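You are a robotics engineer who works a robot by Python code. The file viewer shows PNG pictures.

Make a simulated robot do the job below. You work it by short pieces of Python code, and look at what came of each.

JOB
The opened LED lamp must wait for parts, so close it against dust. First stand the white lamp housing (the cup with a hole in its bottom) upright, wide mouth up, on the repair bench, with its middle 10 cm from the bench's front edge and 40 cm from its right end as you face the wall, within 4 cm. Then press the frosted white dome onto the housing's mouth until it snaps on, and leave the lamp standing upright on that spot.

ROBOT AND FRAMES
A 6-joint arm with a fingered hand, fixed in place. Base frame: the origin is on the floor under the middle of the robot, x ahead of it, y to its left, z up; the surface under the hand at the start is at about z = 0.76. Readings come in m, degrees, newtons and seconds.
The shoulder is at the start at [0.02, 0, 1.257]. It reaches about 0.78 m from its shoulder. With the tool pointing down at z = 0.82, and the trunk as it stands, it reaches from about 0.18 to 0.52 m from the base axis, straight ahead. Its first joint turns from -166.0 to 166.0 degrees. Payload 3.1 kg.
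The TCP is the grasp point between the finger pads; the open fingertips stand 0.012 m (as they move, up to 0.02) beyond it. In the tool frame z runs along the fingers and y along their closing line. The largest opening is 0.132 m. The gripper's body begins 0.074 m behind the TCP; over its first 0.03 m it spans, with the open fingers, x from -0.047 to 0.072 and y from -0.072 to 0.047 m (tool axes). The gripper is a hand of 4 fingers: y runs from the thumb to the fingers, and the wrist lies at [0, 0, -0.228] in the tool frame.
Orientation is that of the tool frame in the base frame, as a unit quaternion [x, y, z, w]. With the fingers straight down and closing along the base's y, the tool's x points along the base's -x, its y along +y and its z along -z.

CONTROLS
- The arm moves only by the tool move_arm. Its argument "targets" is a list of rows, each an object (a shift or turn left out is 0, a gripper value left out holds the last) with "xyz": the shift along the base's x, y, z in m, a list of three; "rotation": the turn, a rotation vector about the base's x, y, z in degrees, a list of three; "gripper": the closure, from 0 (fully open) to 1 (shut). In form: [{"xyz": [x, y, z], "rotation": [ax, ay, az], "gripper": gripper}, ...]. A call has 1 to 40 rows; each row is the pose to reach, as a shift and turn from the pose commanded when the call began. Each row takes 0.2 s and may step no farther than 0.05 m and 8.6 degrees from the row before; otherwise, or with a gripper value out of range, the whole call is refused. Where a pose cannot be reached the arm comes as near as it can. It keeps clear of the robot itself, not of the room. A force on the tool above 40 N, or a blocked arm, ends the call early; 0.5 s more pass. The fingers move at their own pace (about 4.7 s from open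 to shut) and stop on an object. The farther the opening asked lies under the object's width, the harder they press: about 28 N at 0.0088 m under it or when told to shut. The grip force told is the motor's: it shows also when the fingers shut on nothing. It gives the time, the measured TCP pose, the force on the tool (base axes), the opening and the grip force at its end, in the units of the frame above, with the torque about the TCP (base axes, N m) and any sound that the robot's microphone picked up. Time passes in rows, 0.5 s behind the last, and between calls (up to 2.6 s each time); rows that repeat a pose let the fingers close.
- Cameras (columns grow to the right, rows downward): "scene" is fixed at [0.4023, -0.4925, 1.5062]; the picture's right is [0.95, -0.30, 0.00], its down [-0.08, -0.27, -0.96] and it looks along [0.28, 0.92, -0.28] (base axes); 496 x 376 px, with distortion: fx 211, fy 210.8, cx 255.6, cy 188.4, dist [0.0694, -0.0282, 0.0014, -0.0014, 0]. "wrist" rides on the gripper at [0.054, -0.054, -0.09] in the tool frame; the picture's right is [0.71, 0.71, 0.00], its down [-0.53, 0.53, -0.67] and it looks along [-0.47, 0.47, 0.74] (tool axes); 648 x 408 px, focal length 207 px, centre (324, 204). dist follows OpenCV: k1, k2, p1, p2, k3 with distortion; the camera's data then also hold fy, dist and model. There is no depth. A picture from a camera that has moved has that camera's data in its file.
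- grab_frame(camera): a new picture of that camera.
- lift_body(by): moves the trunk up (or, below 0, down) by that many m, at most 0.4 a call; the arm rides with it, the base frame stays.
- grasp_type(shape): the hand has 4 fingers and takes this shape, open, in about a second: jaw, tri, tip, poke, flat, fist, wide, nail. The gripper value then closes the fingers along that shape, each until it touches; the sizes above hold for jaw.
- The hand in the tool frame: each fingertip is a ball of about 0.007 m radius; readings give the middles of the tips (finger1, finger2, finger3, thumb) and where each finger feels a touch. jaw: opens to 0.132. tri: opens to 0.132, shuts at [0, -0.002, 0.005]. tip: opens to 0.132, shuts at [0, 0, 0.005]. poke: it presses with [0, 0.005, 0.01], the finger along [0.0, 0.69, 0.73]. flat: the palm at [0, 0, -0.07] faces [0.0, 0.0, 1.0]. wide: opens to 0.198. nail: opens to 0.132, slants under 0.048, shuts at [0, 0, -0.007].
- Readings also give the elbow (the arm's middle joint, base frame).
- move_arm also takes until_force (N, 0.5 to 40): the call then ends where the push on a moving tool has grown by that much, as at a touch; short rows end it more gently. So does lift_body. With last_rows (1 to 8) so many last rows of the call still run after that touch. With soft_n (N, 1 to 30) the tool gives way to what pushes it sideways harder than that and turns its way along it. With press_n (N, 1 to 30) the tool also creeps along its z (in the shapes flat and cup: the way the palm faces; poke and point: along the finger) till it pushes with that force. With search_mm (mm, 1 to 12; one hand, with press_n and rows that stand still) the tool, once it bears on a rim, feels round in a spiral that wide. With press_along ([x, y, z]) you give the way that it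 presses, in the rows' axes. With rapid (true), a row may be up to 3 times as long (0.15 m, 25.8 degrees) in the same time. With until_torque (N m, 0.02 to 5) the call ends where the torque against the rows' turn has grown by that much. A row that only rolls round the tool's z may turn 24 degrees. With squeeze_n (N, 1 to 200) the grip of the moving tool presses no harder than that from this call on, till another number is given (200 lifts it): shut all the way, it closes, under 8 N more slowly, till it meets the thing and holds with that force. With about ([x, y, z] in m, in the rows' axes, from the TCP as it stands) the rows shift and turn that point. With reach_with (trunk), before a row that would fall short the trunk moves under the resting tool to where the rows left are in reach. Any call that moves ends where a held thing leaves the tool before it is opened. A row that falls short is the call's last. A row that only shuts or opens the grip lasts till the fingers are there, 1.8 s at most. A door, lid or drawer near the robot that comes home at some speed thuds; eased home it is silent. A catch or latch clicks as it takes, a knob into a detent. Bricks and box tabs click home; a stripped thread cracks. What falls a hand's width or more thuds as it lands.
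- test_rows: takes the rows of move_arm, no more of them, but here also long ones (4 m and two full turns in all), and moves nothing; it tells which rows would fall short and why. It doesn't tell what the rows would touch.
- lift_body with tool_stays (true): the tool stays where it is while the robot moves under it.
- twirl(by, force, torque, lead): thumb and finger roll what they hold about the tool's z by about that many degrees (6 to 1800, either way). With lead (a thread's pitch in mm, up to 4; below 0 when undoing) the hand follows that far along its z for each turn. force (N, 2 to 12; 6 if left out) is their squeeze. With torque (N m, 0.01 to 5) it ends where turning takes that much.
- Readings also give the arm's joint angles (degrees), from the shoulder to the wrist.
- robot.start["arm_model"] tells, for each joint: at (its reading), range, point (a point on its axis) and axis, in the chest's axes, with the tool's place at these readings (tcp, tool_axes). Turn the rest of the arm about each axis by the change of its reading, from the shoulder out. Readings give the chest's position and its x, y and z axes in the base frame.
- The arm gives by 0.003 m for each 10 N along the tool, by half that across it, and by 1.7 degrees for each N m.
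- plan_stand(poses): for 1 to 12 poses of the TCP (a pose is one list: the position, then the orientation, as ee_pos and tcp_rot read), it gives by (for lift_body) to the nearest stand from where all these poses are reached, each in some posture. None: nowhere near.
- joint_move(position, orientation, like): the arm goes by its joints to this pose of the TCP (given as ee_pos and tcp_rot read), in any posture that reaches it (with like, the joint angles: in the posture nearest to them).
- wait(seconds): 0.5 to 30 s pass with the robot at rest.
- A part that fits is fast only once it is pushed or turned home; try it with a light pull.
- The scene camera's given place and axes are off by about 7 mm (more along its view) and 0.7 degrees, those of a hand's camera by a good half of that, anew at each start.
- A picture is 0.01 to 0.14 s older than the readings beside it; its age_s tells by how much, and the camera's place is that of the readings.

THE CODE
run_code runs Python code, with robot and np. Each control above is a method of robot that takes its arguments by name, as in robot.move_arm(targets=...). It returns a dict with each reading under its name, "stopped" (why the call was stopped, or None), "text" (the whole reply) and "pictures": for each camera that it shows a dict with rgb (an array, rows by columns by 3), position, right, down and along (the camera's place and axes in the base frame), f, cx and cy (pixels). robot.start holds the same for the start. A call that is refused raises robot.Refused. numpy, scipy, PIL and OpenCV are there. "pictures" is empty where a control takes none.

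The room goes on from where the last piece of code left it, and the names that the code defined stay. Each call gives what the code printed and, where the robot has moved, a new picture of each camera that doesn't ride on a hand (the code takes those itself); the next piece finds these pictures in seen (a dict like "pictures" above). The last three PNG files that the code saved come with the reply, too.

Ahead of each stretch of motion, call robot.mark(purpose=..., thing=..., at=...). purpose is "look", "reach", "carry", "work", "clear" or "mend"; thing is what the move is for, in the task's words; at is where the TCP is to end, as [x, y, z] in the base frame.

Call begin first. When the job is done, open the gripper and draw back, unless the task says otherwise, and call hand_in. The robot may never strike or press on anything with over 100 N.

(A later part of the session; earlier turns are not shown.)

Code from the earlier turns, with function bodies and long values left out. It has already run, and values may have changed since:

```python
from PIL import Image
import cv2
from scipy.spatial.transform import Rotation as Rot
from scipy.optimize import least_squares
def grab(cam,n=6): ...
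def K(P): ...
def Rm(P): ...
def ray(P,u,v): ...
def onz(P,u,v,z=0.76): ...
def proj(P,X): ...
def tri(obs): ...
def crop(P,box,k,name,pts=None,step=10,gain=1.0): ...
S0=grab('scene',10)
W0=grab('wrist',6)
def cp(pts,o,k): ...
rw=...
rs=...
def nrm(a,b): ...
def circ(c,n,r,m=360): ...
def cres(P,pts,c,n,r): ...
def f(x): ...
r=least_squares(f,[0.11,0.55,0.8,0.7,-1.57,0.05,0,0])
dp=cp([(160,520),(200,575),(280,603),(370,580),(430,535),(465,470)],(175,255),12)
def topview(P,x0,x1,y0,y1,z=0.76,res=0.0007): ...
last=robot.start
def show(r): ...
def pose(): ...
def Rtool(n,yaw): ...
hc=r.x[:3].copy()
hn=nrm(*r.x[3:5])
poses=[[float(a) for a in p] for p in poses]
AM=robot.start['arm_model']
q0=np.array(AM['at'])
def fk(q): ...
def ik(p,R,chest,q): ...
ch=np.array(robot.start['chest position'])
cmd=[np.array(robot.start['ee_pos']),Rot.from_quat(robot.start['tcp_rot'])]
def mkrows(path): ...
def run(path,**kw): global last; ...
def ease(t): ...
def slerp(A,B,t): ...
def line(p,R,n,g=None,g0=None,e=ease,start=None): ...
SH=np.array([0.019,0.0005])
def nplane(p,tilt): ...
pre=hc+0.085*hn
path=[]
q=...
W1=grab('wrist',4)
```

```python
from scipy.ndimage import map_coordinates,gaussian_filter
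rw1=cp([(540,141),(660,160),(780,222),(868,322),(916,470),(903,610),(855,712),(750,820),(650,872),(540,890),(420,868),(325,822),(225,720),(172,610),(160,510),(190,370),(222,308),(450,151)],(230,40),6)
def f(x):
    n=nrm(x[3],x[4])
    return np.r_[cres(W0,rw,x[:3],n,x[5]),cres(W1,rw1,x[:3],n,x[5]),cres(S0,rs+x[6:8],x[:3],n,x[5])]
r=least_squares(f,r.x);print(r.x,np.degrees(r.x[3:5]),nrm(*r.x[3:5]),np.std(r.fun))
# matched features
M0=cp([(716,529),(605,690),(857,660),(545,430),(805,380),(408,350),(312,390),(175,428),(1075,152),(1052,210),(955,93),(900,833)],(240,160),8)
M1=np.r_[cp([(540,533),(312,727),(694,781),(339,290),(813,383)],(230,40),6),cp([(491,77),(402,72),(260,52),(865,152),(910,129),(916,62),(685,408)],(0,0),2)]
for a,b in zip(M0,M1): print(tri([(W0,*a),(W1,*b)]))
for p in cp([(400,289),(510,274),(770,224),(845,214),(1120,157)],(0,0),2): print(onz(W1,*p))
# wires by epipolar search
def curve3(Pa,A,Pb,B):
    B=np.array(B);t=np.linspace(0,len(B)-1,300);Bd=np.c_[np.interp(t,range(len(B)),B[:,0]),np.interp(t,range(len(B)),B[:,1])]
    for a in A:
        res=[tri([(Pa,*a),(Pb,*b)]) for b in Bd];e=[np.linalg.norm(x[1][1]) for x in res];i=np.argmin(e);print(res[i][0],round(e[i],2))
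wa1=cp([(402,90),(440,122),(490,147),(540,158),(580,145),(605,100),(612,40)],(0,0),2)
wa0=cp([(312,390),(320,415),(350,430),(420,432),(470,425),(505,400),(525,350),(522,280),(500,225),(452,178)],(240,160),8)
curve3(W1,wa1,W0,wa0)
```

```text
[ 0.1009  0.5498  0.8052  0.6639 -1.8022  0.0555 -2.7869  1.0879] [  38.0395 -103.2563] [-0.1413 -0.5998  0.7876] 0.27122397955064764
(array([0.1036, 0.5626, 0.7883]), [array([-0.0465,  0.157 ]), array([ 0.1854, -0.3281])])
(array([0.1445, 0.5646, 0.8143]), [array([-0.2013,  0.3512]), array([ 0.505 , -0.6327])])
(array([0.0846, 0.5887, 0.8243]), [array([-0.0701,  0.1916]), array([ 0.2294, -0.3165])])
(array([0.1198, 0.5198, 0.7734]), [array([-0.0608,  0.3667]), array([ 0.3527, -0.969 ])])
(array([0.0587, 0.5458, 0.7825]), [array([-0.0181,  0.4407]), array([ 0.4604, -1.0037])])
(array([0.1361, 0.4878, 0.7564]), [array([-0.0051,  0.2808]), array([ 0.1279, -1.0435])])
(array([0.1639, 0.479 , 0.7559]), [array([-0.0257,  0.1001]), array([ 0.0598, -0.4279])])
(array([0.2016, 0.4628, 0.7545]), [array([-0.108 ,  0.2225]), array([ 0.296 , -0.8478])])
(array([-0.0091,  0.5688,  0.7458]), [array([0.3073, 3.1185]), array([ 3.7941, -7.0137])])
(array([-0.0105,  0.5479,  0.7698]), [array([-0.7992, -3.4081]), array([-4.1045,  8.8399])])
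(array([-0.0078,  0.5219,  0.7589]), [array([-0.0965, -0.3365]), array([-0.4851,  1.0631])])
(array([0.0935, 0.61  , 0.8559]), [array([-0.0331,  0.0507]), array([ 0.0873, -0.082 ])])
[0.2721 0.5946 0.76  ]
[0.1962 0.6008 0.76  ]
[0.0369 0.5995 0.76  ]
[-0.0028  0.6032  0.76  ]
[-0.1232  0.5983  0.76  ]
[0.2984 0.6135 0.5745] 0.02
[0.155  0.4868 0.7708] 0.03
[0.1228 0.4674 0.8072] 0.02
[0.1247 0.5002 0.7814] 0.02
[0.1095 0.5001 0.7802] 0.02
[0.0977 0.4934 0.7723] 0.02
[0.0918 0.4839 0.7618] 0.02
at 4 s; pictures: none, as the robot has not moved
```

```python
hc=r.x[:3].copy();hn=nrm(*r.x[3:5])
wb1=cp([(420,92),(450,108),(500,127),(560,133),(610,122),(650,92),(675,40)],(0,0),2)
wb0=cp([(330,402),(360,408),(400,408),(450,397),(520,365),(575,315),(583,250),(565,180),(515,100)],(240,160),8)
curve3(W1,wb1,W0,wb0);print()
curve3(W1,cp([(420,108),(440,122),(465,136),(490,147),(515,155)],(0,0),2),W0,wa0[1:6])
wire=np.array([[0.164,0.479,0.756],[0.155,0.4868,0.7708],[0.14,0.495,0.778],[0.1247,0.5002,0.7814],[0.1095,0.5001,0.7802],[0.0977,0.4934,0.7723],[0.0918,0.4839,0.7618]])
t=np.linspace(0,6,100);wd=np.array([np.interp(t,range(7),wire[:,k]) for k in range(3)]).T
for yaw in (31,40,45,50,55):
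    R=Rtool(hn,yaw);print(yaw)
    for d in ([1,0],[0,1],[-1,0],[0,-1]):
        d=np.array(d);tip=hc+R.apply(np.r_[d*0.068,0.0065]);base=hc+R.apply(np.r_[d*0.037,-0.078])
        seg=tip+np.outer(np.linspace(0,1,60),base-tip)
        print('   ',tip,round(np.min(np.linalg.norm(seg[:,None]-wd[None],axis=2)),4))
# camera check with the fingertips
p,R=pose();tips=p+R.apply(np.array(last['fingertips']));print(proj(W1,tips))
pts=np.vstack([proj(W1,circ(t_,(t_-W1['position'])/np.linalg.norm(t_-W1['position']),0.007,24)) for t_ in tips])
crop(W1,(140,50,500,290),4,'a.png',pts=pts,step=20)
Image.fromarray(topview(W1,-0.05,0.3,0.42,0.66,z=0.755,res=0.0003)).save('b.png')
```

```text
[0.1763 0.5004 0.7371] 0.02
[0.1502 0.4857 0.7675] 0.08
[0.1329 0.4882 0.7778] 0.02
[0.1144 0.4945 0.7793] 0.02
[0.098  0.4993 0.775 ] 0.04
[0.0831 0.4967 0.7701] 0.03
[0.0726 0.4864 0.7653] 0.03

[0.1917 0.5175 0.7226] 0.02
[0.1553 0.4872 0.7704] 0.03
[0.1381 0.4775 0.7899] 0.05
[0.1289 0.4765 0.7972] 0.02
[0.1289 0.4905 0.7876] 0.02
31
    [0.0458 0.5285 0.7708] 0.0578
    [0.0644 0.6019 0.83  ] 0.1087
    [0.1578 0.5789 0.8293] 0.0895
    [0.1392 0.5055 0.77  ] 0.0049
40
    [0.0523 0.5212 0.7665] 0.049
    [0.0561 0.5973 0.8251] 0.1068
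    [0.1512 0.5861 0.8336] 0.0948
    [0.1475 0.51   0.775 ] 0.0133
45
    [0.0565 0.5175 0.7644] 0.0439
    [0.0519 0.5944 0.8221] 0.1055
    [0.147  0.5898 0.8357] 0.0974
    [0.1516 0.513  0.778 ] 0.0184
50
    [0.061  0.5141 0.7626] 0.0387
    [0.0482 0.5911 0.8189] 0.104
    [0.1425 0.5932 0.8375] 0.0999
    [0.1554 0.5163 0.7812] 0.0238
55
    [0.0658 0.511  0.7611] 0.0335
    [0.0448 0.5875 0.8156] 0.1024
    [0.1377 0.5963 0.839 ] 0.1022
    [0.1587 0.5199 0.7845] 0.0293
[[446.4375 100.1421]
 [393.3122 243.7219]
 [259.594  244.479 ]
 [209.8342  99.2298]]
at 4 s; pictures: a.png, b.png
```

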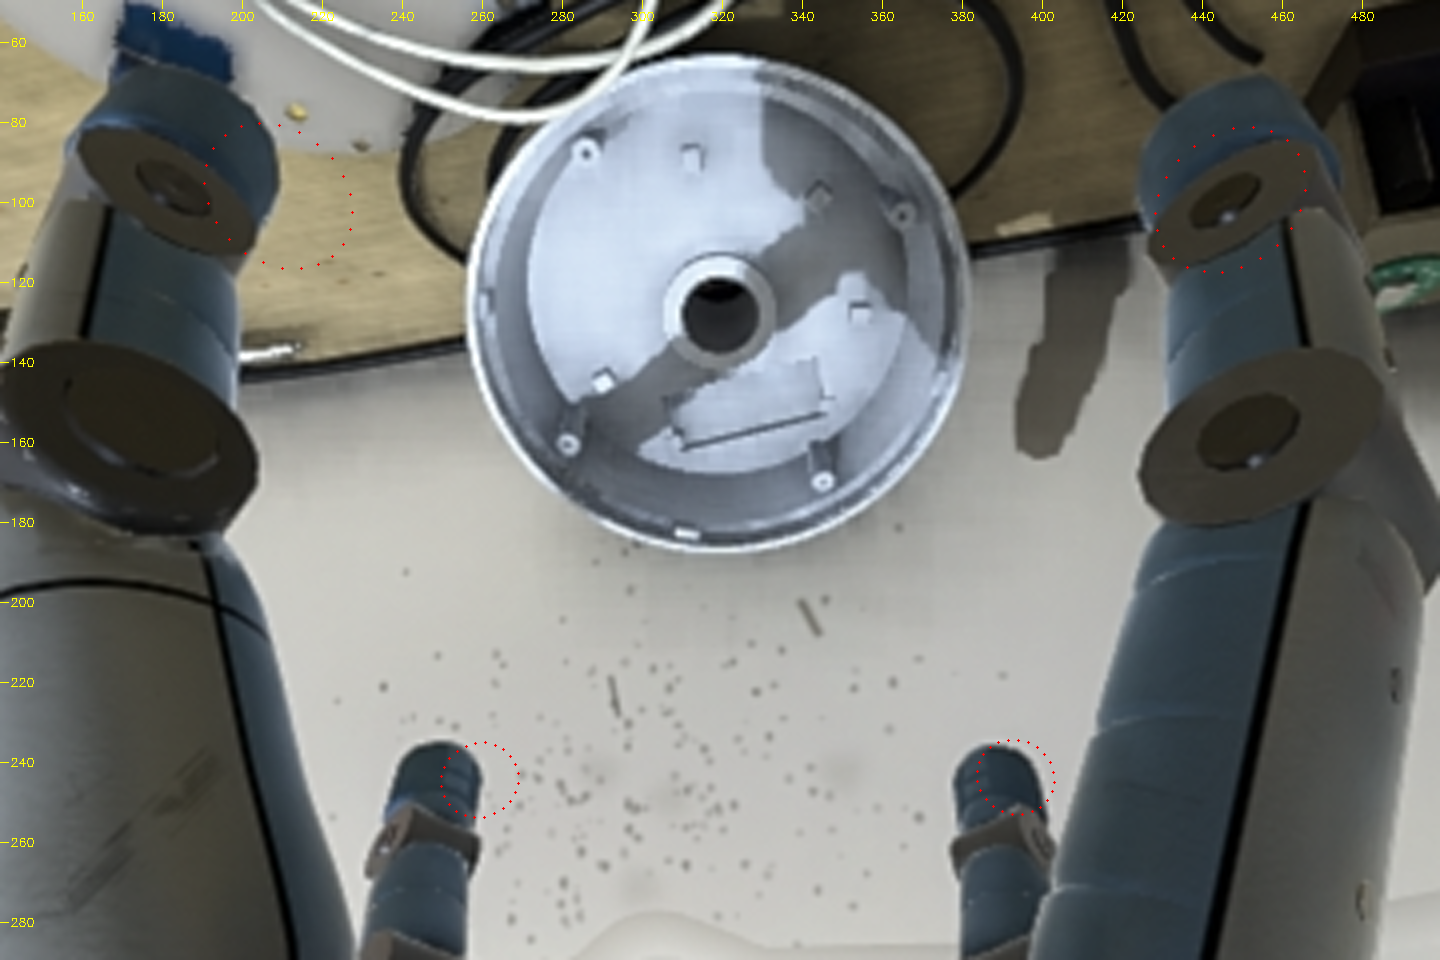

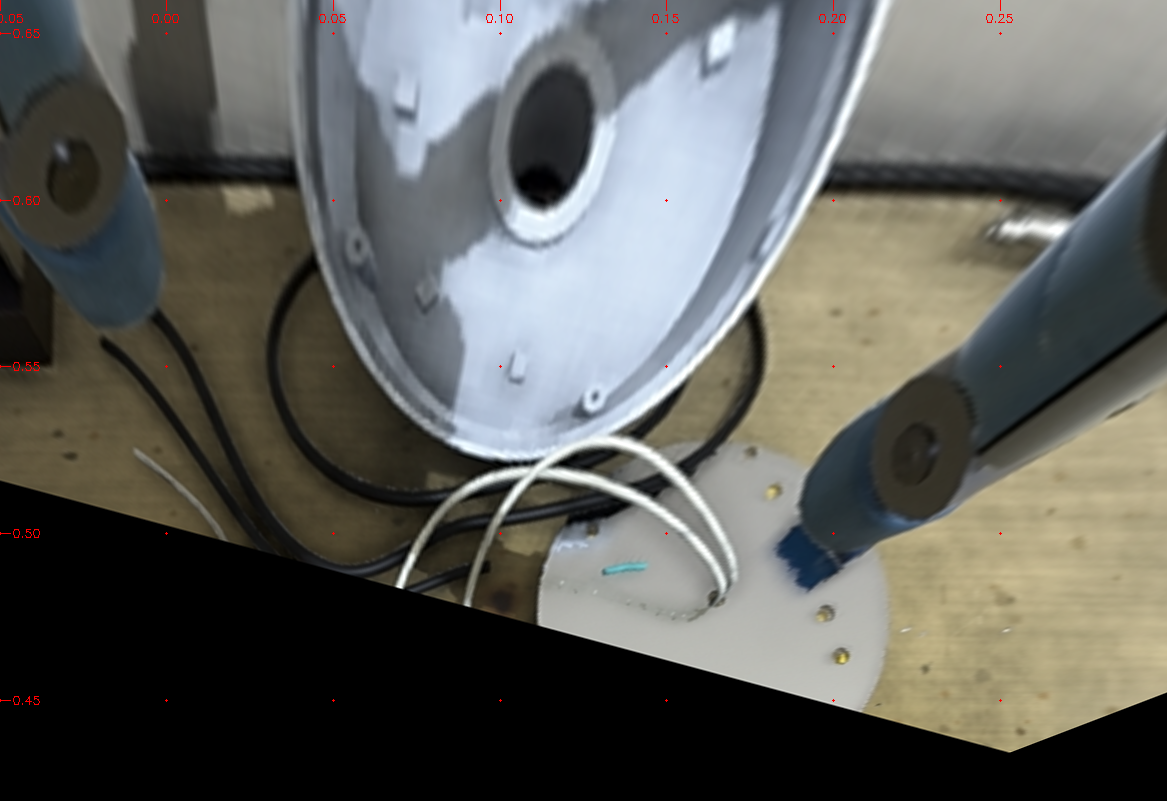

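```python
def planeview(P,o,ex,ey,w,h,res):
    U,V=np.meshgrid(np.arange(w),np.arange(h));X=np.array(o)+res*(U.reshape(-1,1)*np.array(ex)+V.reshape(-1,1)*np.array(ey))
    p=proj(P,X).reshape(h,w,2).astype(np.float32);return cv2.remap(P['rgb'],p[...,0],p[...,1],cv2.INTER_CUBIC),p
A,pa=planeview(W0,[-0.05,0.61,1.0],[1,0,0],[0,0,-1],600,500,0.0005)
B,pb=planeview(W1,[-0.05,0.61,1.0],[1,0,0],[0,0,-1],600,500,0.0005)
Image.fromarray(np.hstack([A,B])).save('a.png')
crop(W1,(220,225,430,310),6,'b.png',gain=1.3)
Image.fromarray(np.hstack([cv2.resize(W0['rgb'][55:190,125:225],None,fx=6,fy=6,interpolation=cv2.INTER_CUBIC),cv2.resize(W0['rgb'][55:190,405:505],None,fx=6,fy=6,interpolation=cv2.INTER_CUBIC)])).save('c.png')
for P in (W0,W1):
    p,R=P['pose'];print(R.inv().apply(P['position']-p),R.inv().apply(Rm(P)))
g=robot.grab_frame(camera='wrist');print(g['text'],g['taken'],g['pictures']['wrist']['position'],W1['position'])
```

```text
[ 0.0541 -0.0552 -0.0909] [[ 0.7086  0.7057 -0.0016]
 [-0.5242  0.5249 -0.6706]
 [-0.4723  0.4759  0.7419]]
[ 0.0531 -0.0561 -0.0917] [[ 0.7066  0.7076 -0.0026]
 [-0.5274  0.5242 -0.6688]
 [-0.4718  0.474   0.7435]]
taken  [0.0667 0.3825 0.8992] [0.0667 0.3825 0.8992]
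at 4 s; pictures: a.png, b.png, c.png
```

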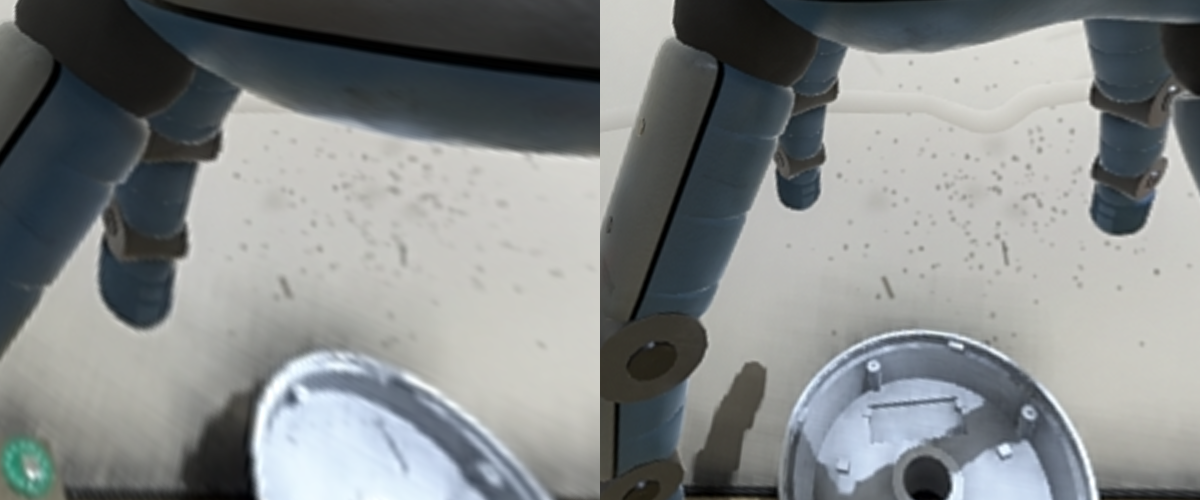

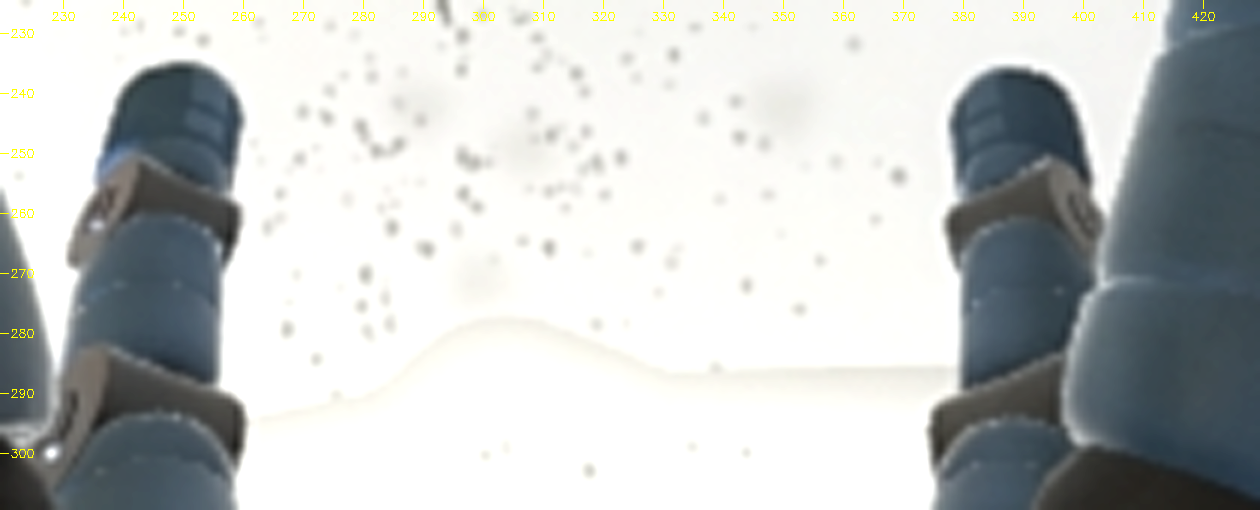

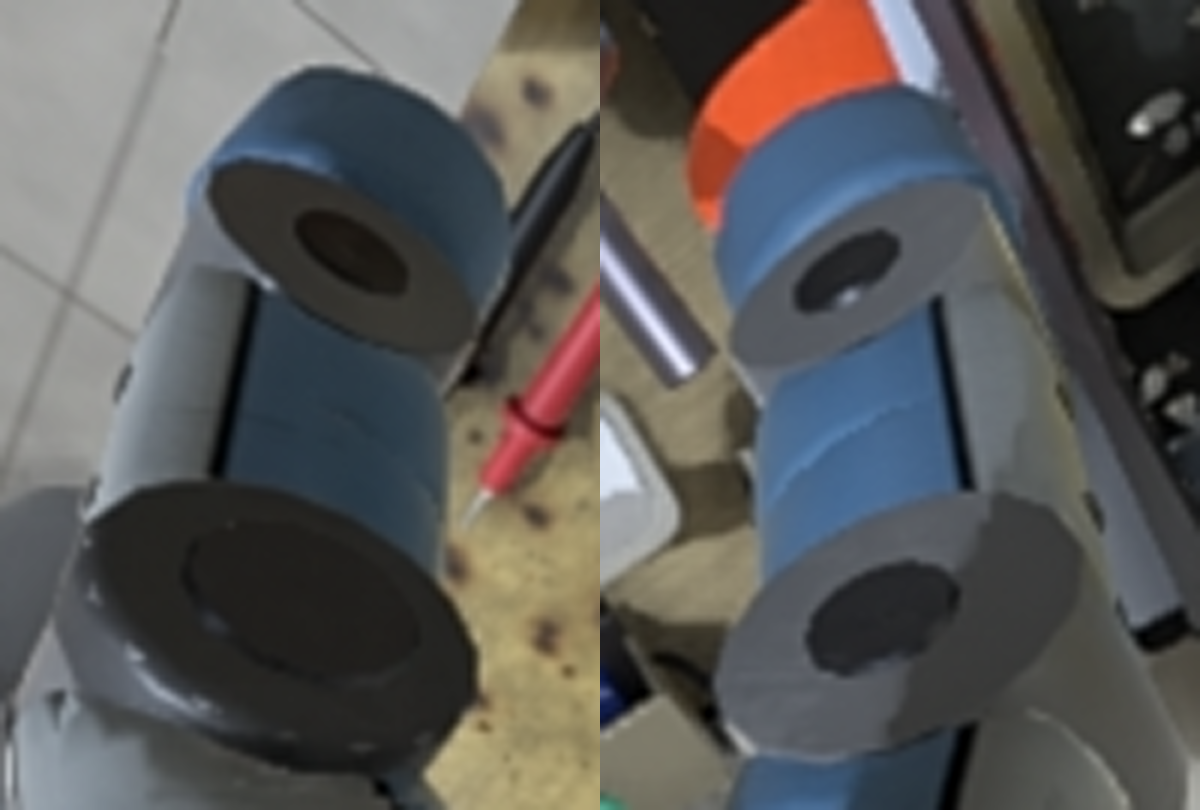

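```python
CT=np.array([0.054,-0.054,-0.09]);a_=np.array([-0.4718,0.4718,0.7447]);a_/=np.linalg.norm(a_);r_=np.array([1,1,0])/2**.5;RT=np.array([r_,np.cross(a_,r_),a_])
PT={'position':CT,'right':RT[0],'down':RT[1],'along':RT[2],'f':207.,'cx':324.,'cy':204.}
def fix(P,c):
    Q=dict(P);M=Rm(P);Q['position']=P['position']+M.T@c[:3];M2=(M.T@Rot.from_rotvec(c[3:6]).as_matrix()).T
    Q['right'],Q['down'],Q['along']=M2;return Q
def toolof(P):
    R=Rot.from_matrix(Rm(P).T@RT);return P['position']-R.apply(CT),R
def hp(I):
    g=I.astype(np.float32).mean(2);return gaussian_filter(g,2)-gaussian_filter(g,8)
def match(A,B,pa,pb,pts,h=22,s=12,th=0.6):
    a,b=hp(A),hp(B);out=[]
    for u,v in pts:
        m=cv2.matchTemplate(b[v-h-s:v+h+s+1,u-h-s:u+h+s+1],a[v-h:v+h+1,u-h:u+h+1],cv2.TM_CCOEFF_NORMED)
        _,mx,_,l=cv2.minMaxLoc(m)
        if mx>th: out.append((pa[v,u],pb[v+l[1]-s,u+l[0]-s]))
    return out
wm=match(A,B,pa,pb,[(285,285),(265,165),(330,180),(390,190),(400,250),(350,260),(450,200),(480,270),(420,300),(310,230)]);print(len(wm))
feat=[(M0[i],M1[i]) for i in (1,2,3,4,5,6,7)]
ft=np.array([[0.0722,0,0.005],[0,0.0722,0.005],[-0.0722,0,0.005],[0,-0.0722,0.005]])
tipobs=np.array([[447,91],[388.0,246.0],[249.3,245.2],[187,88]]);tw=np.array([1/4,1.5,1.5,1/4])[:,None]
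def ba(x):
    c=x[:6];A_,B_=fix(W0,c),fix(W1,c);res=[]
    for a,b in wm:
        X,e=tri([(A_,*a),(B_,*b)]);res+=list(e[1]*1.)+[(X[1]-x[6])/0.003]
    for a,b in feat:
        X,e=tri([(A_,*a),(B_,*b)]);res+=list(e[1]*1.)
    res+=list(((proj(fix(PT,c),ft)-tipobs)*tw).ravel())
    return np.r_[res,c[:3]/[0.003,0.003,0.005],c[3:]/0.006]
s=least_squares(ba,np.r_[np.zeros(6),0.61],x_scale=0.001,diff_step=None);cal=s.x[:6];print(s.x,np.degrees(cal[3:]),s.fun[-14:])
def f(x):
    n=nrm(x[3],x[4])
    return np.r_[cres(fix(W0,cal),rw,x[:3],n,x[5]),cres(fix(W1,cal),rw1,x[:3],n,x[5]),cres(S0,rs+x[6:8],x[:3],n,x[5])]
r=least_squares(f,r.x);print(r.x,np.degrees(r.x[3:5]),nrm(*r.x[3:5]),np.std(r.fun))
for a,b in feat: print(tri([(fix(W0,cal),*a),(fix(W1,cal),*b)]))
print(toolof(W0)[0],toolof(W1)[0],cmd[0],(toolof(W1)[1]*cmd[1].inv()).as_rotvec(degrees=True))
```

```text
10
[ 0.0035 -0.      0.0042 -0.0074  0.0017 -0.002   0.6131] [-0.4257  0.0991 -0.112 ] [-1.2027  0.2527  0.5694 -0.6282 -0.203   0.2375  0.2298  0.8189  1.1605 -0.0147  0.8356 -1.2383  0.2884 -0.3259]
[ 0.0981  0.5531  0.8071  0.6692 -1.7932  0.0548 -3.3401  0.4223] [  38.3437 -102.7444] [-0.1369 -0.6051  0.7843] 0.19992479696647703
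(array([0.1414, 0.5682, 0.8164]), [array([-0.1082,  0.1717]), array([ 0.2665, -0.3229])])
(array([0.0819, 0.5914, 0.8264]), [array([-0.0166,  0.0202]), array([ 0.0526, -0.0493])])
(array([0.1169, 0.5235, 0.7762]), [array([-0.033,  0.141]), array([ 0.1536, -0.4006])])
(array([0.0565, 0.549 , 0.7851]), [array([-0.0146,  0.2511]), array([ 0.2733, -0.5846])])
(array([0.1326, 0.4917, 0.7599]), [array([-0.0143,  0.0455]), array([ 0.0384, -0.2273])])
(array([0.1599, 0.4832, 0.7595]), [array([-0.009 , -0.1562]), array([-0.0411,  0.4714])])
(array([0.1981, 0.4679, 0.757 ]), [array([-0.0086, -0.0457]), array([-0.032 ,  0.0658])])
[-0.0493  0.3959  0.9717] [0.0901 0.4954 0.8737] [0.0885 0.4995 0.8716] [0.3661 0.0174 0.2389]
at 4 s; pictures: none, as the robot has not moved
```

```python
hc=r.x[:3].copy();hn=nrm(*r.x[3:5]);HR=0.055
def tocmd(p,R,P):
    tp,tR=toolof(P);return cmd[0]+(p-tp),(R*tR.inv())*cmd[1]
Rg=Rtool(hn,44)
p,R=tocmd(hc+0.024*hn,Rg,W1)
run(line(p,R,6,g=0.07,g0=0))
W2=grab('wrist',4);F2=fix(W2,cal)
print(toolof(W2)[0],hc+0.024*hn,(toolof(W2)[1]*Rg.inv()).as_rotvec(degrees=True))
crop(W2,(140,20,510,300),3,'a.png',pts=proj(F2,circ(hc,hn,HR,60)),step=20)
```

```text
time: 5.2
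ee_pos: [0.0914, 0.5406, 0.8243]
tcp_rot: [-0.353, 0.877, 0.269, 0.185]
ft_force: [-0.5, 1.2, -0.7]
wrist_torque: [0.01, 0.0, -0.02]
opening: 0.1206
finger_force: 0.1
shape: jaw
fingertips: [[0.0683, -0.0006, 0.0046], [0.0003, 0.0678, 0.0048], [-0.0679, 0.0002, 0.0048], [0.0002, -0.0683, 0.0048]]
joint angles: [-84.2, 85.3, 0.0, 73.9, 13.8, -17.8, -64.4]
elbow: [0.047, 0.2737, 1.2462]
joints allow a turn about the tool's z of: [240.0, -100.0]
trunk travel left (down, up): [-0.381, 0.004]
chest position: [-0.0006, 0.0029, 1.2563]
chest axes: [[1.0, 0.0, -0.0002], [0.0, 1.0, -0.0022], [0.0002, 0.0022, 1.0]]
[0.0931 0.5403 0.8245] [0.0948 0.5386 0.8259] [-0.0947  0.0856 -0.0182]
at 5 s; pictures: scene, a.png
```

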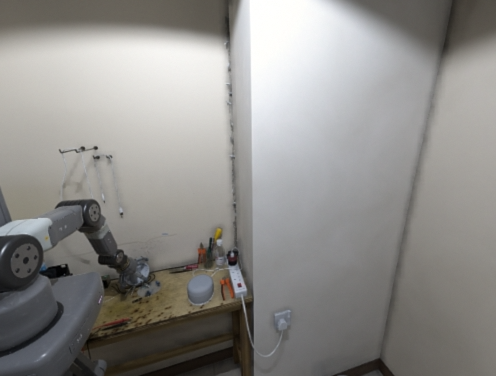

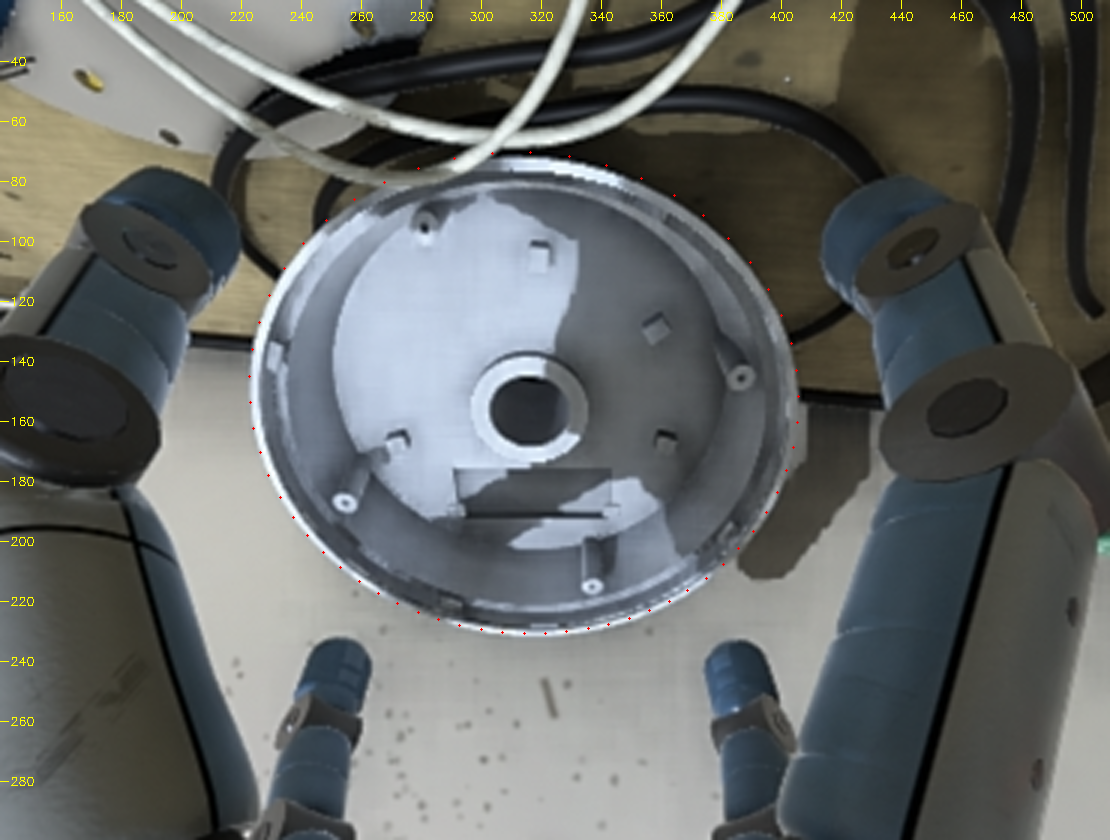

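```python
p,R=tocmd(hc-0.002*hn,Rg,W2)
run(line(p,R,4,g=0.07,e=lambda t:t),until_force=5)
if not last['stopped']:
    run([(cmd[0],cmd[1],0.35)],squeeze_n=14)
W3=grab('wrist',4);F3=fix(W3,cal)
print(toolof(W3)[0],hc)
crop(W3,(140,20,510,320),3,'a.png',pts=proj(F3,circ(hc,hn,HR,60)),step=20)
```

```text
time: 7.0
ee_pos: [0.0987, 0.5547, 0.8075]
tcp_rot: [-0.353, 0.877, 0.269, 0.184]
ft_force: [0.2, 0.1, 1.7]
wrist_torque: [-0.05, 0.03, 0.03]
opening: 0.1216
finger_force: 0.1
shape: jaw
fingertips: [[0.0683, -0.0006, 0.0046], [0.0003, 0.0678, 0.0048], [-0.0679, 0.0002, 0.0048], [0.0002, -0.0683, 0.0048]]
touch: [[0.0716, -0.0043, 0.0109], -, -, -]
joint angles: [-83.4, 90.8, 0.0, 64.4, 15.3, -13.7, -66.6]
elbow: [0.0504, 0.2721, 1.222]
joints allow a turn about the tool's z of: [240.0, -100.0]
trunk travel left (down, up): [-0.381, 0.004]
chest position: [-0.0006, 0.0027, 1.2562]
chest axes: [[1.0, 0.0, -0.0002], [0.0, 1.0, -0.002], [0.0002, 0.002, 1.0]]
stopped in row 4: the force on the tool changed by as much as was asked; the commanded pose now lies on the row's line, as far along as the tool got
[0.0992 0.5533 0.809 ] [0.0981 0.5531 0.8071]
at 7 s; pictures: scene, a.png
```

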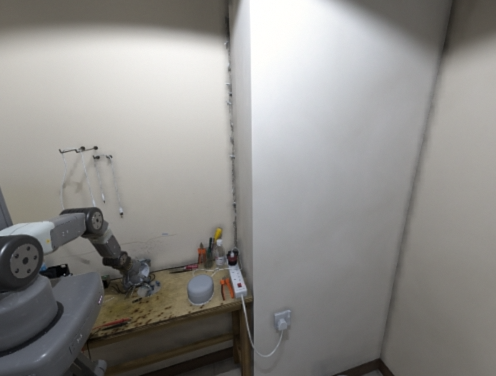

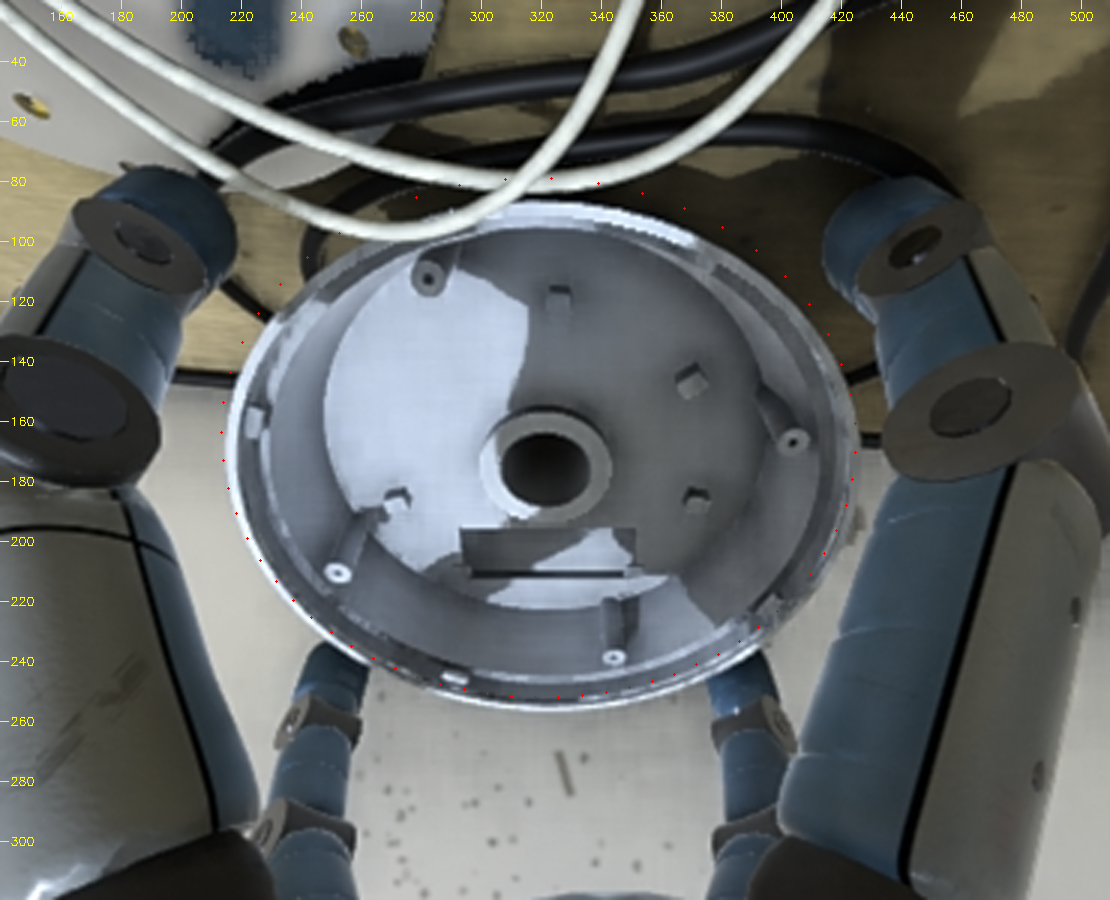

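```python
FT=fix(PT,cal)
def fittool(pts,rad=HR,x0=(0,0,0.0,0,0),P=None):
    P=P or FT
    s=least_squares(lambda x:cres(P,pts,x[:3],np.r_[x[3:5],1]/np.linalg.norm(np.r_[x[3:5],1]),rad),np.array(x0,float)+1e-4,x_scale=[.001,.001,.001,.02,.02]);print('centre',s.x[:3],'tilt',np.degrees(s.x[3:]),'rms',np.std(s.fun).round(2));return s.x
r3=cp([(540,199),(650,216),(740,258),(820,345),(857,460),(835,560),(770,640),(660,697),(545,712),(430,695),(330,640),(250,550),(226,450),(250,350),(320,272)],(140,20),3)
x3=fittool(r3)
r2_=cp([(530,155),(640,181),(725,240),(785,330),(798,420),(776,495),(722,566),(635,619),(535,636),(420,614),(325,552),(262,455),(251,380),(272,296),(330,222)],(140,20),3)
x2=fittool(r2_,x0=(0,0,.02,0,0))
p,R=pose();print(p+R.apply([0.0716,-0.0043,0.0109]),R.apply(x3[:3]))
```

```text
centre [ 0.0003  0.0016 -0.0005] tilt [-0.1892  1.7028] rms 0.44
centre [-0.0015 -0.0015  0.0224] tilt [-0.1503  0.7276] rms 0.22
[0.0543 0.5214 0.7607] [-0.0015  0.0005  0.0008]
at 7 s; pictures: none, as the robot has not moved
```

```python
run([(cmd[0],cmd[1],0.35)],squeeze_n=14)
W4=grab('wrist',4)
crop(W4,(140,20,510,320),3,'a.png',pts=proj(FT,circ(np.zeros(3),np.array([0,0,1.]),HR,60)),step=20)
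```

```text
time: 8.3
ee_pos: [0.0994, 0.5545, 0.8064]
tcp_rot: [-0.354, 0.875, 0.27, 0.19]
ft_force: [-0.3, 0.0, -0.9]
mean force: [-0.2, 0.07, 0.51]
wrist_torque: [-0.03, 0.0, -0.02]
opening: 0.1024
finger_force: 14.3
shape: jaw
fingertips: [[0.0571, -0.0004, 0.0046], [0.0001, 0.0563, 0.0047], [-0.0576, 0.0003, 0.0067], [0.0007, -0.0588, 0.006]]
touch: [[0.0558, -0.001, -0.0026], [-0.0001, 0.0542, -0.0015], [-0.0539, 0.0004, 0.0049], [-0.0015, -0.0549, 0.0012]]
joint angles: [-83.5, 90.9, 0.0, 64.6, 16.8, -14.5, -68.2]
elbow: [0.0512, 0.2718, 1.2236]
joints allow a turn about the tool's z of: [240.0, -100.0]
trunk travel left (down, up): [-0.381, 0.004]
chest position: [-0.0006, 0.003, 1.2563]
chest axes: [[1.0, 0.0, -0.0003], [0.0, 1.0, -0.0022], [0.0003, 0.0022, 1.0]]
at 8 s; pictures: scene, a.png
```

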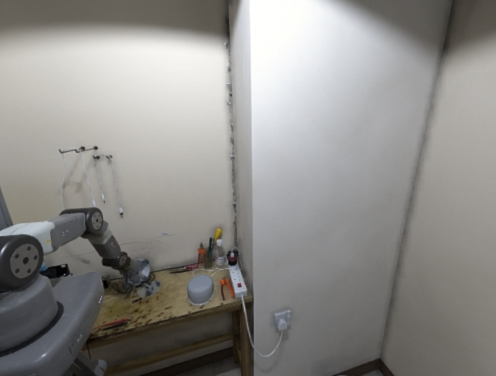

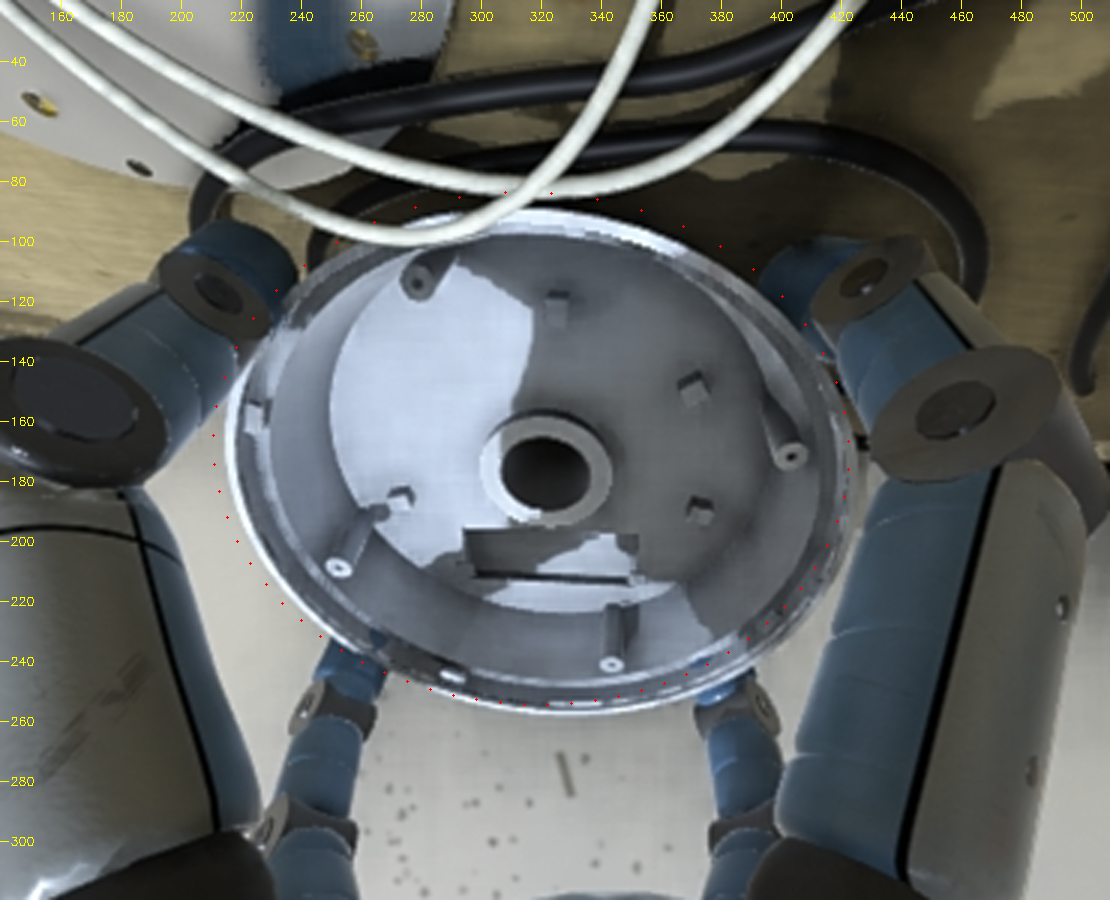

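```python
F0=fix(W0,cal)
# bench marks seen in both top views
def tv(u,v): return np.array([-0.2+u*0.0007,0.7-v*0.0007,0.76])
pairs=[((464,497),(489,489)),((516,443),(539,435)),((476,440),(499,432)),((323,453),(348,446)),((455,410),(476,403)),((312,524),(338,518)),((956,612),(981,602))]
X=np.array([onz(F0,*proj(W0,tv(*a))[0]) for a,b in pairs]);U=np.array([proj(S0,tv(*b))[0] for a,b in pairs])
wt=np.array([1,1,1,1,1,1,.5])[:,None]
s=least_squares(lambda c:np.r_[((proj(fix(S0,c),X)-U)*wt).ravel()/0.4,cres(fix(S0,c),rs,hc,hn,HR)/0.8,c[:3]/0.007,c[3:]/0.012],np.zeros(6)+1e-4);scal=s.x;print(scal,s.fun[:14])
SF=fix(S0,scal)
for p in [(88,337),(150,322),(200,309.5),(251,297),(252.5,296.5),(246,278)]: print(onz(SF,*p))
r2=least_squares(lambda x:cres(SF,dp,np.r_[x[:2],0.76],np.array([0,0,1.]),x[2]),[0.4,0.35,0.05]);print('dome',r2.x)
def bez(P,t):
    P=[np.array(p,float) for p in P]
    while len(P)>1: P=[a+(b-a)*t for a,b in zip(P[:-1],P[1:])]
    return P[0]
spot=np.array([0.205,0.372])
a=cmd[0].copy();up=a+[0,-0.003,0.035]
path=line(up,Rtool(nplane(up,37.5),44),4,e=lambda t:t**1.5)
path=[(p,slerp(cmd[1],path[-1][1],w),None) for (p,_,_),w in zip(path,(0,0.15,0.5,1))]
N=18
for i in range(1,N+1):
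    u=i/N;t=0.5*ease(u)+0.5*np.sin(u*np.pi/2);p=bez([up,up+[0,-0.01,0.05],np.r_[spot+[-0.03,0.05],0.895],np.r_[spot,0.89]],t)
    w=0.5*ease(u)+0.5*u
    path.append((p,Rtool(nplane(p,37.5*(1-w)),44-89*w),None))
print(robot.test_rows(targets=mkrows(path))['text'])
```

```text
[-0.0065 -0.0012 -0.0031 -0.0055 -0.0031  0.0091] [-0.9853  0.2094 -0.1619 -0.1212 -0.0709  0.0424 -0.341   0.4978  0.9703 -0.3367 -0.5113  0.0591 -0.6463 -0.659 ]
[-0.0146  0.2841  0.76  ]
[0.1909 0.2781 0.76  ]
[0.3806 0.274  0.76  ]
[0.6031 0.2698 0.76  ]
[0.6104 0.2705 0.76  ]
[0.6125 0.3952 0.76  ]
dome [0.389  0.3572 0.0561]
would fall short: row 12, 13, 14, 15, 16, 17, 18, 19, 20, 21, 22 (row 12: the arm can't take that pose from this posture; short by 0.016 m and 5.0 degrees; another posture of the arm reaches the last pose; with reach_with the robot looks for a place from which the rows are in reach)
fingertips at the last pose, as now bent (base frame): [[0.164, 0.411, 0.884], [0.244, 0.411, 0.884], [0.246, 0.33, 0.884], [0.163, 0.329, 0.883]]
at 8 s; pictures: scene
```

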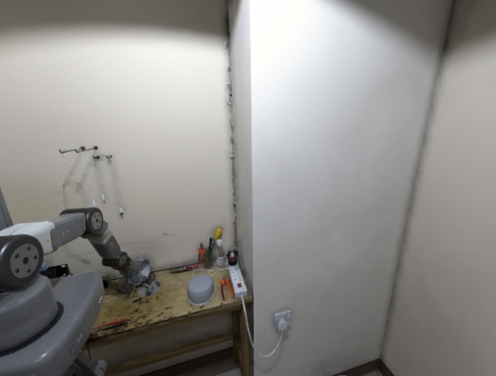

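```python
spot=np.array([0.21,0.372])
def carry(N,lat=0,yaw1=-45):
    path=line(up,Rtool(nplane(up,37.5),44),4,e=lambda t:t**1.5)
    path=[(p,slerp(cmd[1],path[-1][1],w),None) for (p,_,_),w in zip(path,(0,0.15,0.5,1))]
    for i in range(1,N+1):
        u=i/N;t=0.5*ease(u)+0.5*np.sin(u*np.pi/2);p=bez([up,up+[0,-0.01,0.05],np.r_[spot+[-0.03,0.05],0.895],np.r_[spot,0.89]],t)
        w=0.5*ease(u)+0.5*u
        path.append((p,Rot.from_euler('y',lat*(1-u**4),degrees=True)*Rtool(nplane(p,37.5*(1-ease(min(1,u*1.2)))),44+(yaw1-44)*w),None))
    return path
for N in (16,17,18):
    path=carry(N);q=np.array(last['joint angles']);js=[]
    for e in path:
        q[4]=0;q,_=ik(e[0],e[1],ch,q);js.append(round(q[5],1))
    print(N,np.array(js))
    for lat in (0,-0.4,0.4):
        print(lat,robot.test_rows(targets=mkrows(carry(N,lat)))['text'][:90])
```

```text
16 [-13.2 -13.4 -13.4 -13.2 -12.7 -10.8  -7.8  -3.9   0.4   5.1  10.   14.7  19.2  23.2  26.3  28.3  28.9  28.2  27.7  27.5]
0 would fall short: row 10, 11, 12, 13, 14, 15, 16, 17, 18, 19, 20 (row 10: the arm can't ta
-0.4 would fall short: row 10, 11, 12, 13, 14, 15, 16, 17, 18, 19, 20 (row 10: the arm can't ta
0.4 every row is in reach
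fingertips at the last pose, as now bent (base frame): [[0.169, 0.41
17 [-13.2 -13.4 -13.4 -13.2 -12.8 -11.1  -8.4  -4.9  -0.9   3.5   8.   12.5  16.9  20.9  24.4  27.   28.6  28.8  28.1  27.7  27.5]
0 would fall short: row 10, 11, 12, 13, 14, 15, 16, 17, 18, 19, 20, 21 (row 10: the arm can'
-0.4 would fall short: row 10, 11, 12, 13, 14, 15, 16, 17, 18, 19, 20, 21 (row 10: the arm can'
0.4 every row is in reach
fingertips at the last pose, as now bent (base frame): [[0.169, 0.41
18 [-13.2 -13.4 -13.4 -13.2 -12.9 -11.3  -8.9  -5.7  -2.    2.    6.2  10.5  14.7  18.7  22.3  25.4  27.6  28.8  28.7  28.   27.7  27.5]
0 would fall short: row 10, 11, 12, 13, 14, 15, 16, 17, 18, 19, 20, 21, 22 (row 10: the arm 
-0.4 would fall short: row 10, 11, 12, 13, 14, 15, 16, 17, 18, 19, 20, 21, 22 (row 10: the arm 
0.4 every row is in reach
fingertips at the last pose, as now bent (base frame): [[0.169, 0.41
at 8 s; pictures: scene
```

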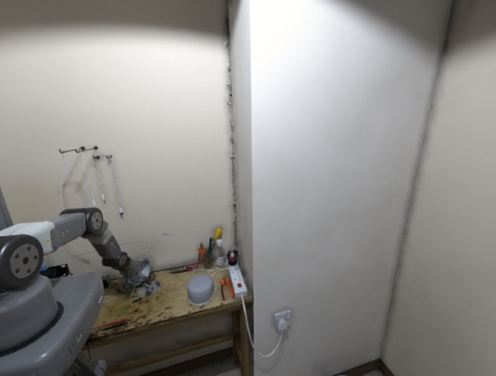

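```python
for N in (16,18):
    print(N,[(round(float(l),2),robot.test_rows(targets=mkrows(carry(N,l)))['text'][:5]) for l in np.arange(0.1,1.6,0.15)])
```

```text
16 [(0.1, 'would'), (0.25, 'every'), (0.4, 'every'), (0.55, 'every'), (0.7, 'every'), (0.85, 'every'), (1.0, 'every'), (1.15, 'would'), (1.3, 'would'), (1.45, 'would')]
18 [(0.1, 'would'), (0.25, 'every'), (0.4, 'every'), (0.55, 'every'), (0.7, 'every'), (0.85, 'every'), (1.0, 'every'), (1.15, 'would'), (1.3, 'would'), (1.45, 'would')]
at 8 s; pictures: scene
```

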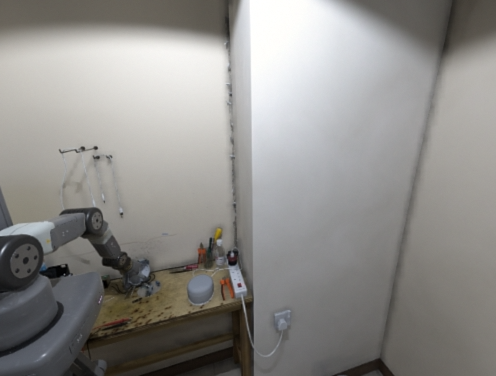

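```python
robot.mark(purpose='carry',thing='white lamp housing',at=[0.21,0.372,0.785])
run(carry(18,0.62))
W5=grab('wrist',4);S5=grab('scene',8)
crop(W5,(0,0,648,408),2,'a.png',step=50)
crop(W5,(140,20,510,320),3,'b.png',pts=proj(FT,circ(np.zeros(3),np.array([0,0,1.]),HR,60)),step=20)
crop(S5,(100,220,260,340),7,'c.png',gain=1.3)
```

```text
time: 13.2
ee_pos: [0.2111, 0.3712, 0.8897]
tcp_rot: [0.382, 0.924, -0.005, 0.003]
ft_force: [-0.6, 0.7, -0.3]
wrist_torque: [0.01, -0.03, 0.01]
opening: 0.1017
finger_force: 13.7
shape: jaw
fingertips: [[0.0562, -0.0004, 0.0052], [-0.0004, 0.0562, 0.0056], [-0.0562, -0.0002, 0.0063], [0.0, -0.0587, 0.0048]]
touch: [[0.0548, -0.0007, -0.0013], [0.0001, 0.0539, -0.0007], [-0.0544, 0.0011, 0.005], [0.0005, -0.0536, 0.0014]]
joint angles: [-63.0, 64.9, 0.0, 87.7, -0.8, 27.9, 18.6]
elbow: [0.14, 0.2339, 1.3432]
joints allow a turn about the tool's z of: [150.0, -190.0]
trunk travel left (down, up): [-0.381, 0.004]
chest position: [-0.0002, 0.003, 1.2572]
chest axes: [[1.0, 0.0, -0.0008], [0.0, 1.0, -0.002], [0.0008, 0.002, 1.0]]
at 13 s; pictures: scene, a.png, b.png, c.png
```

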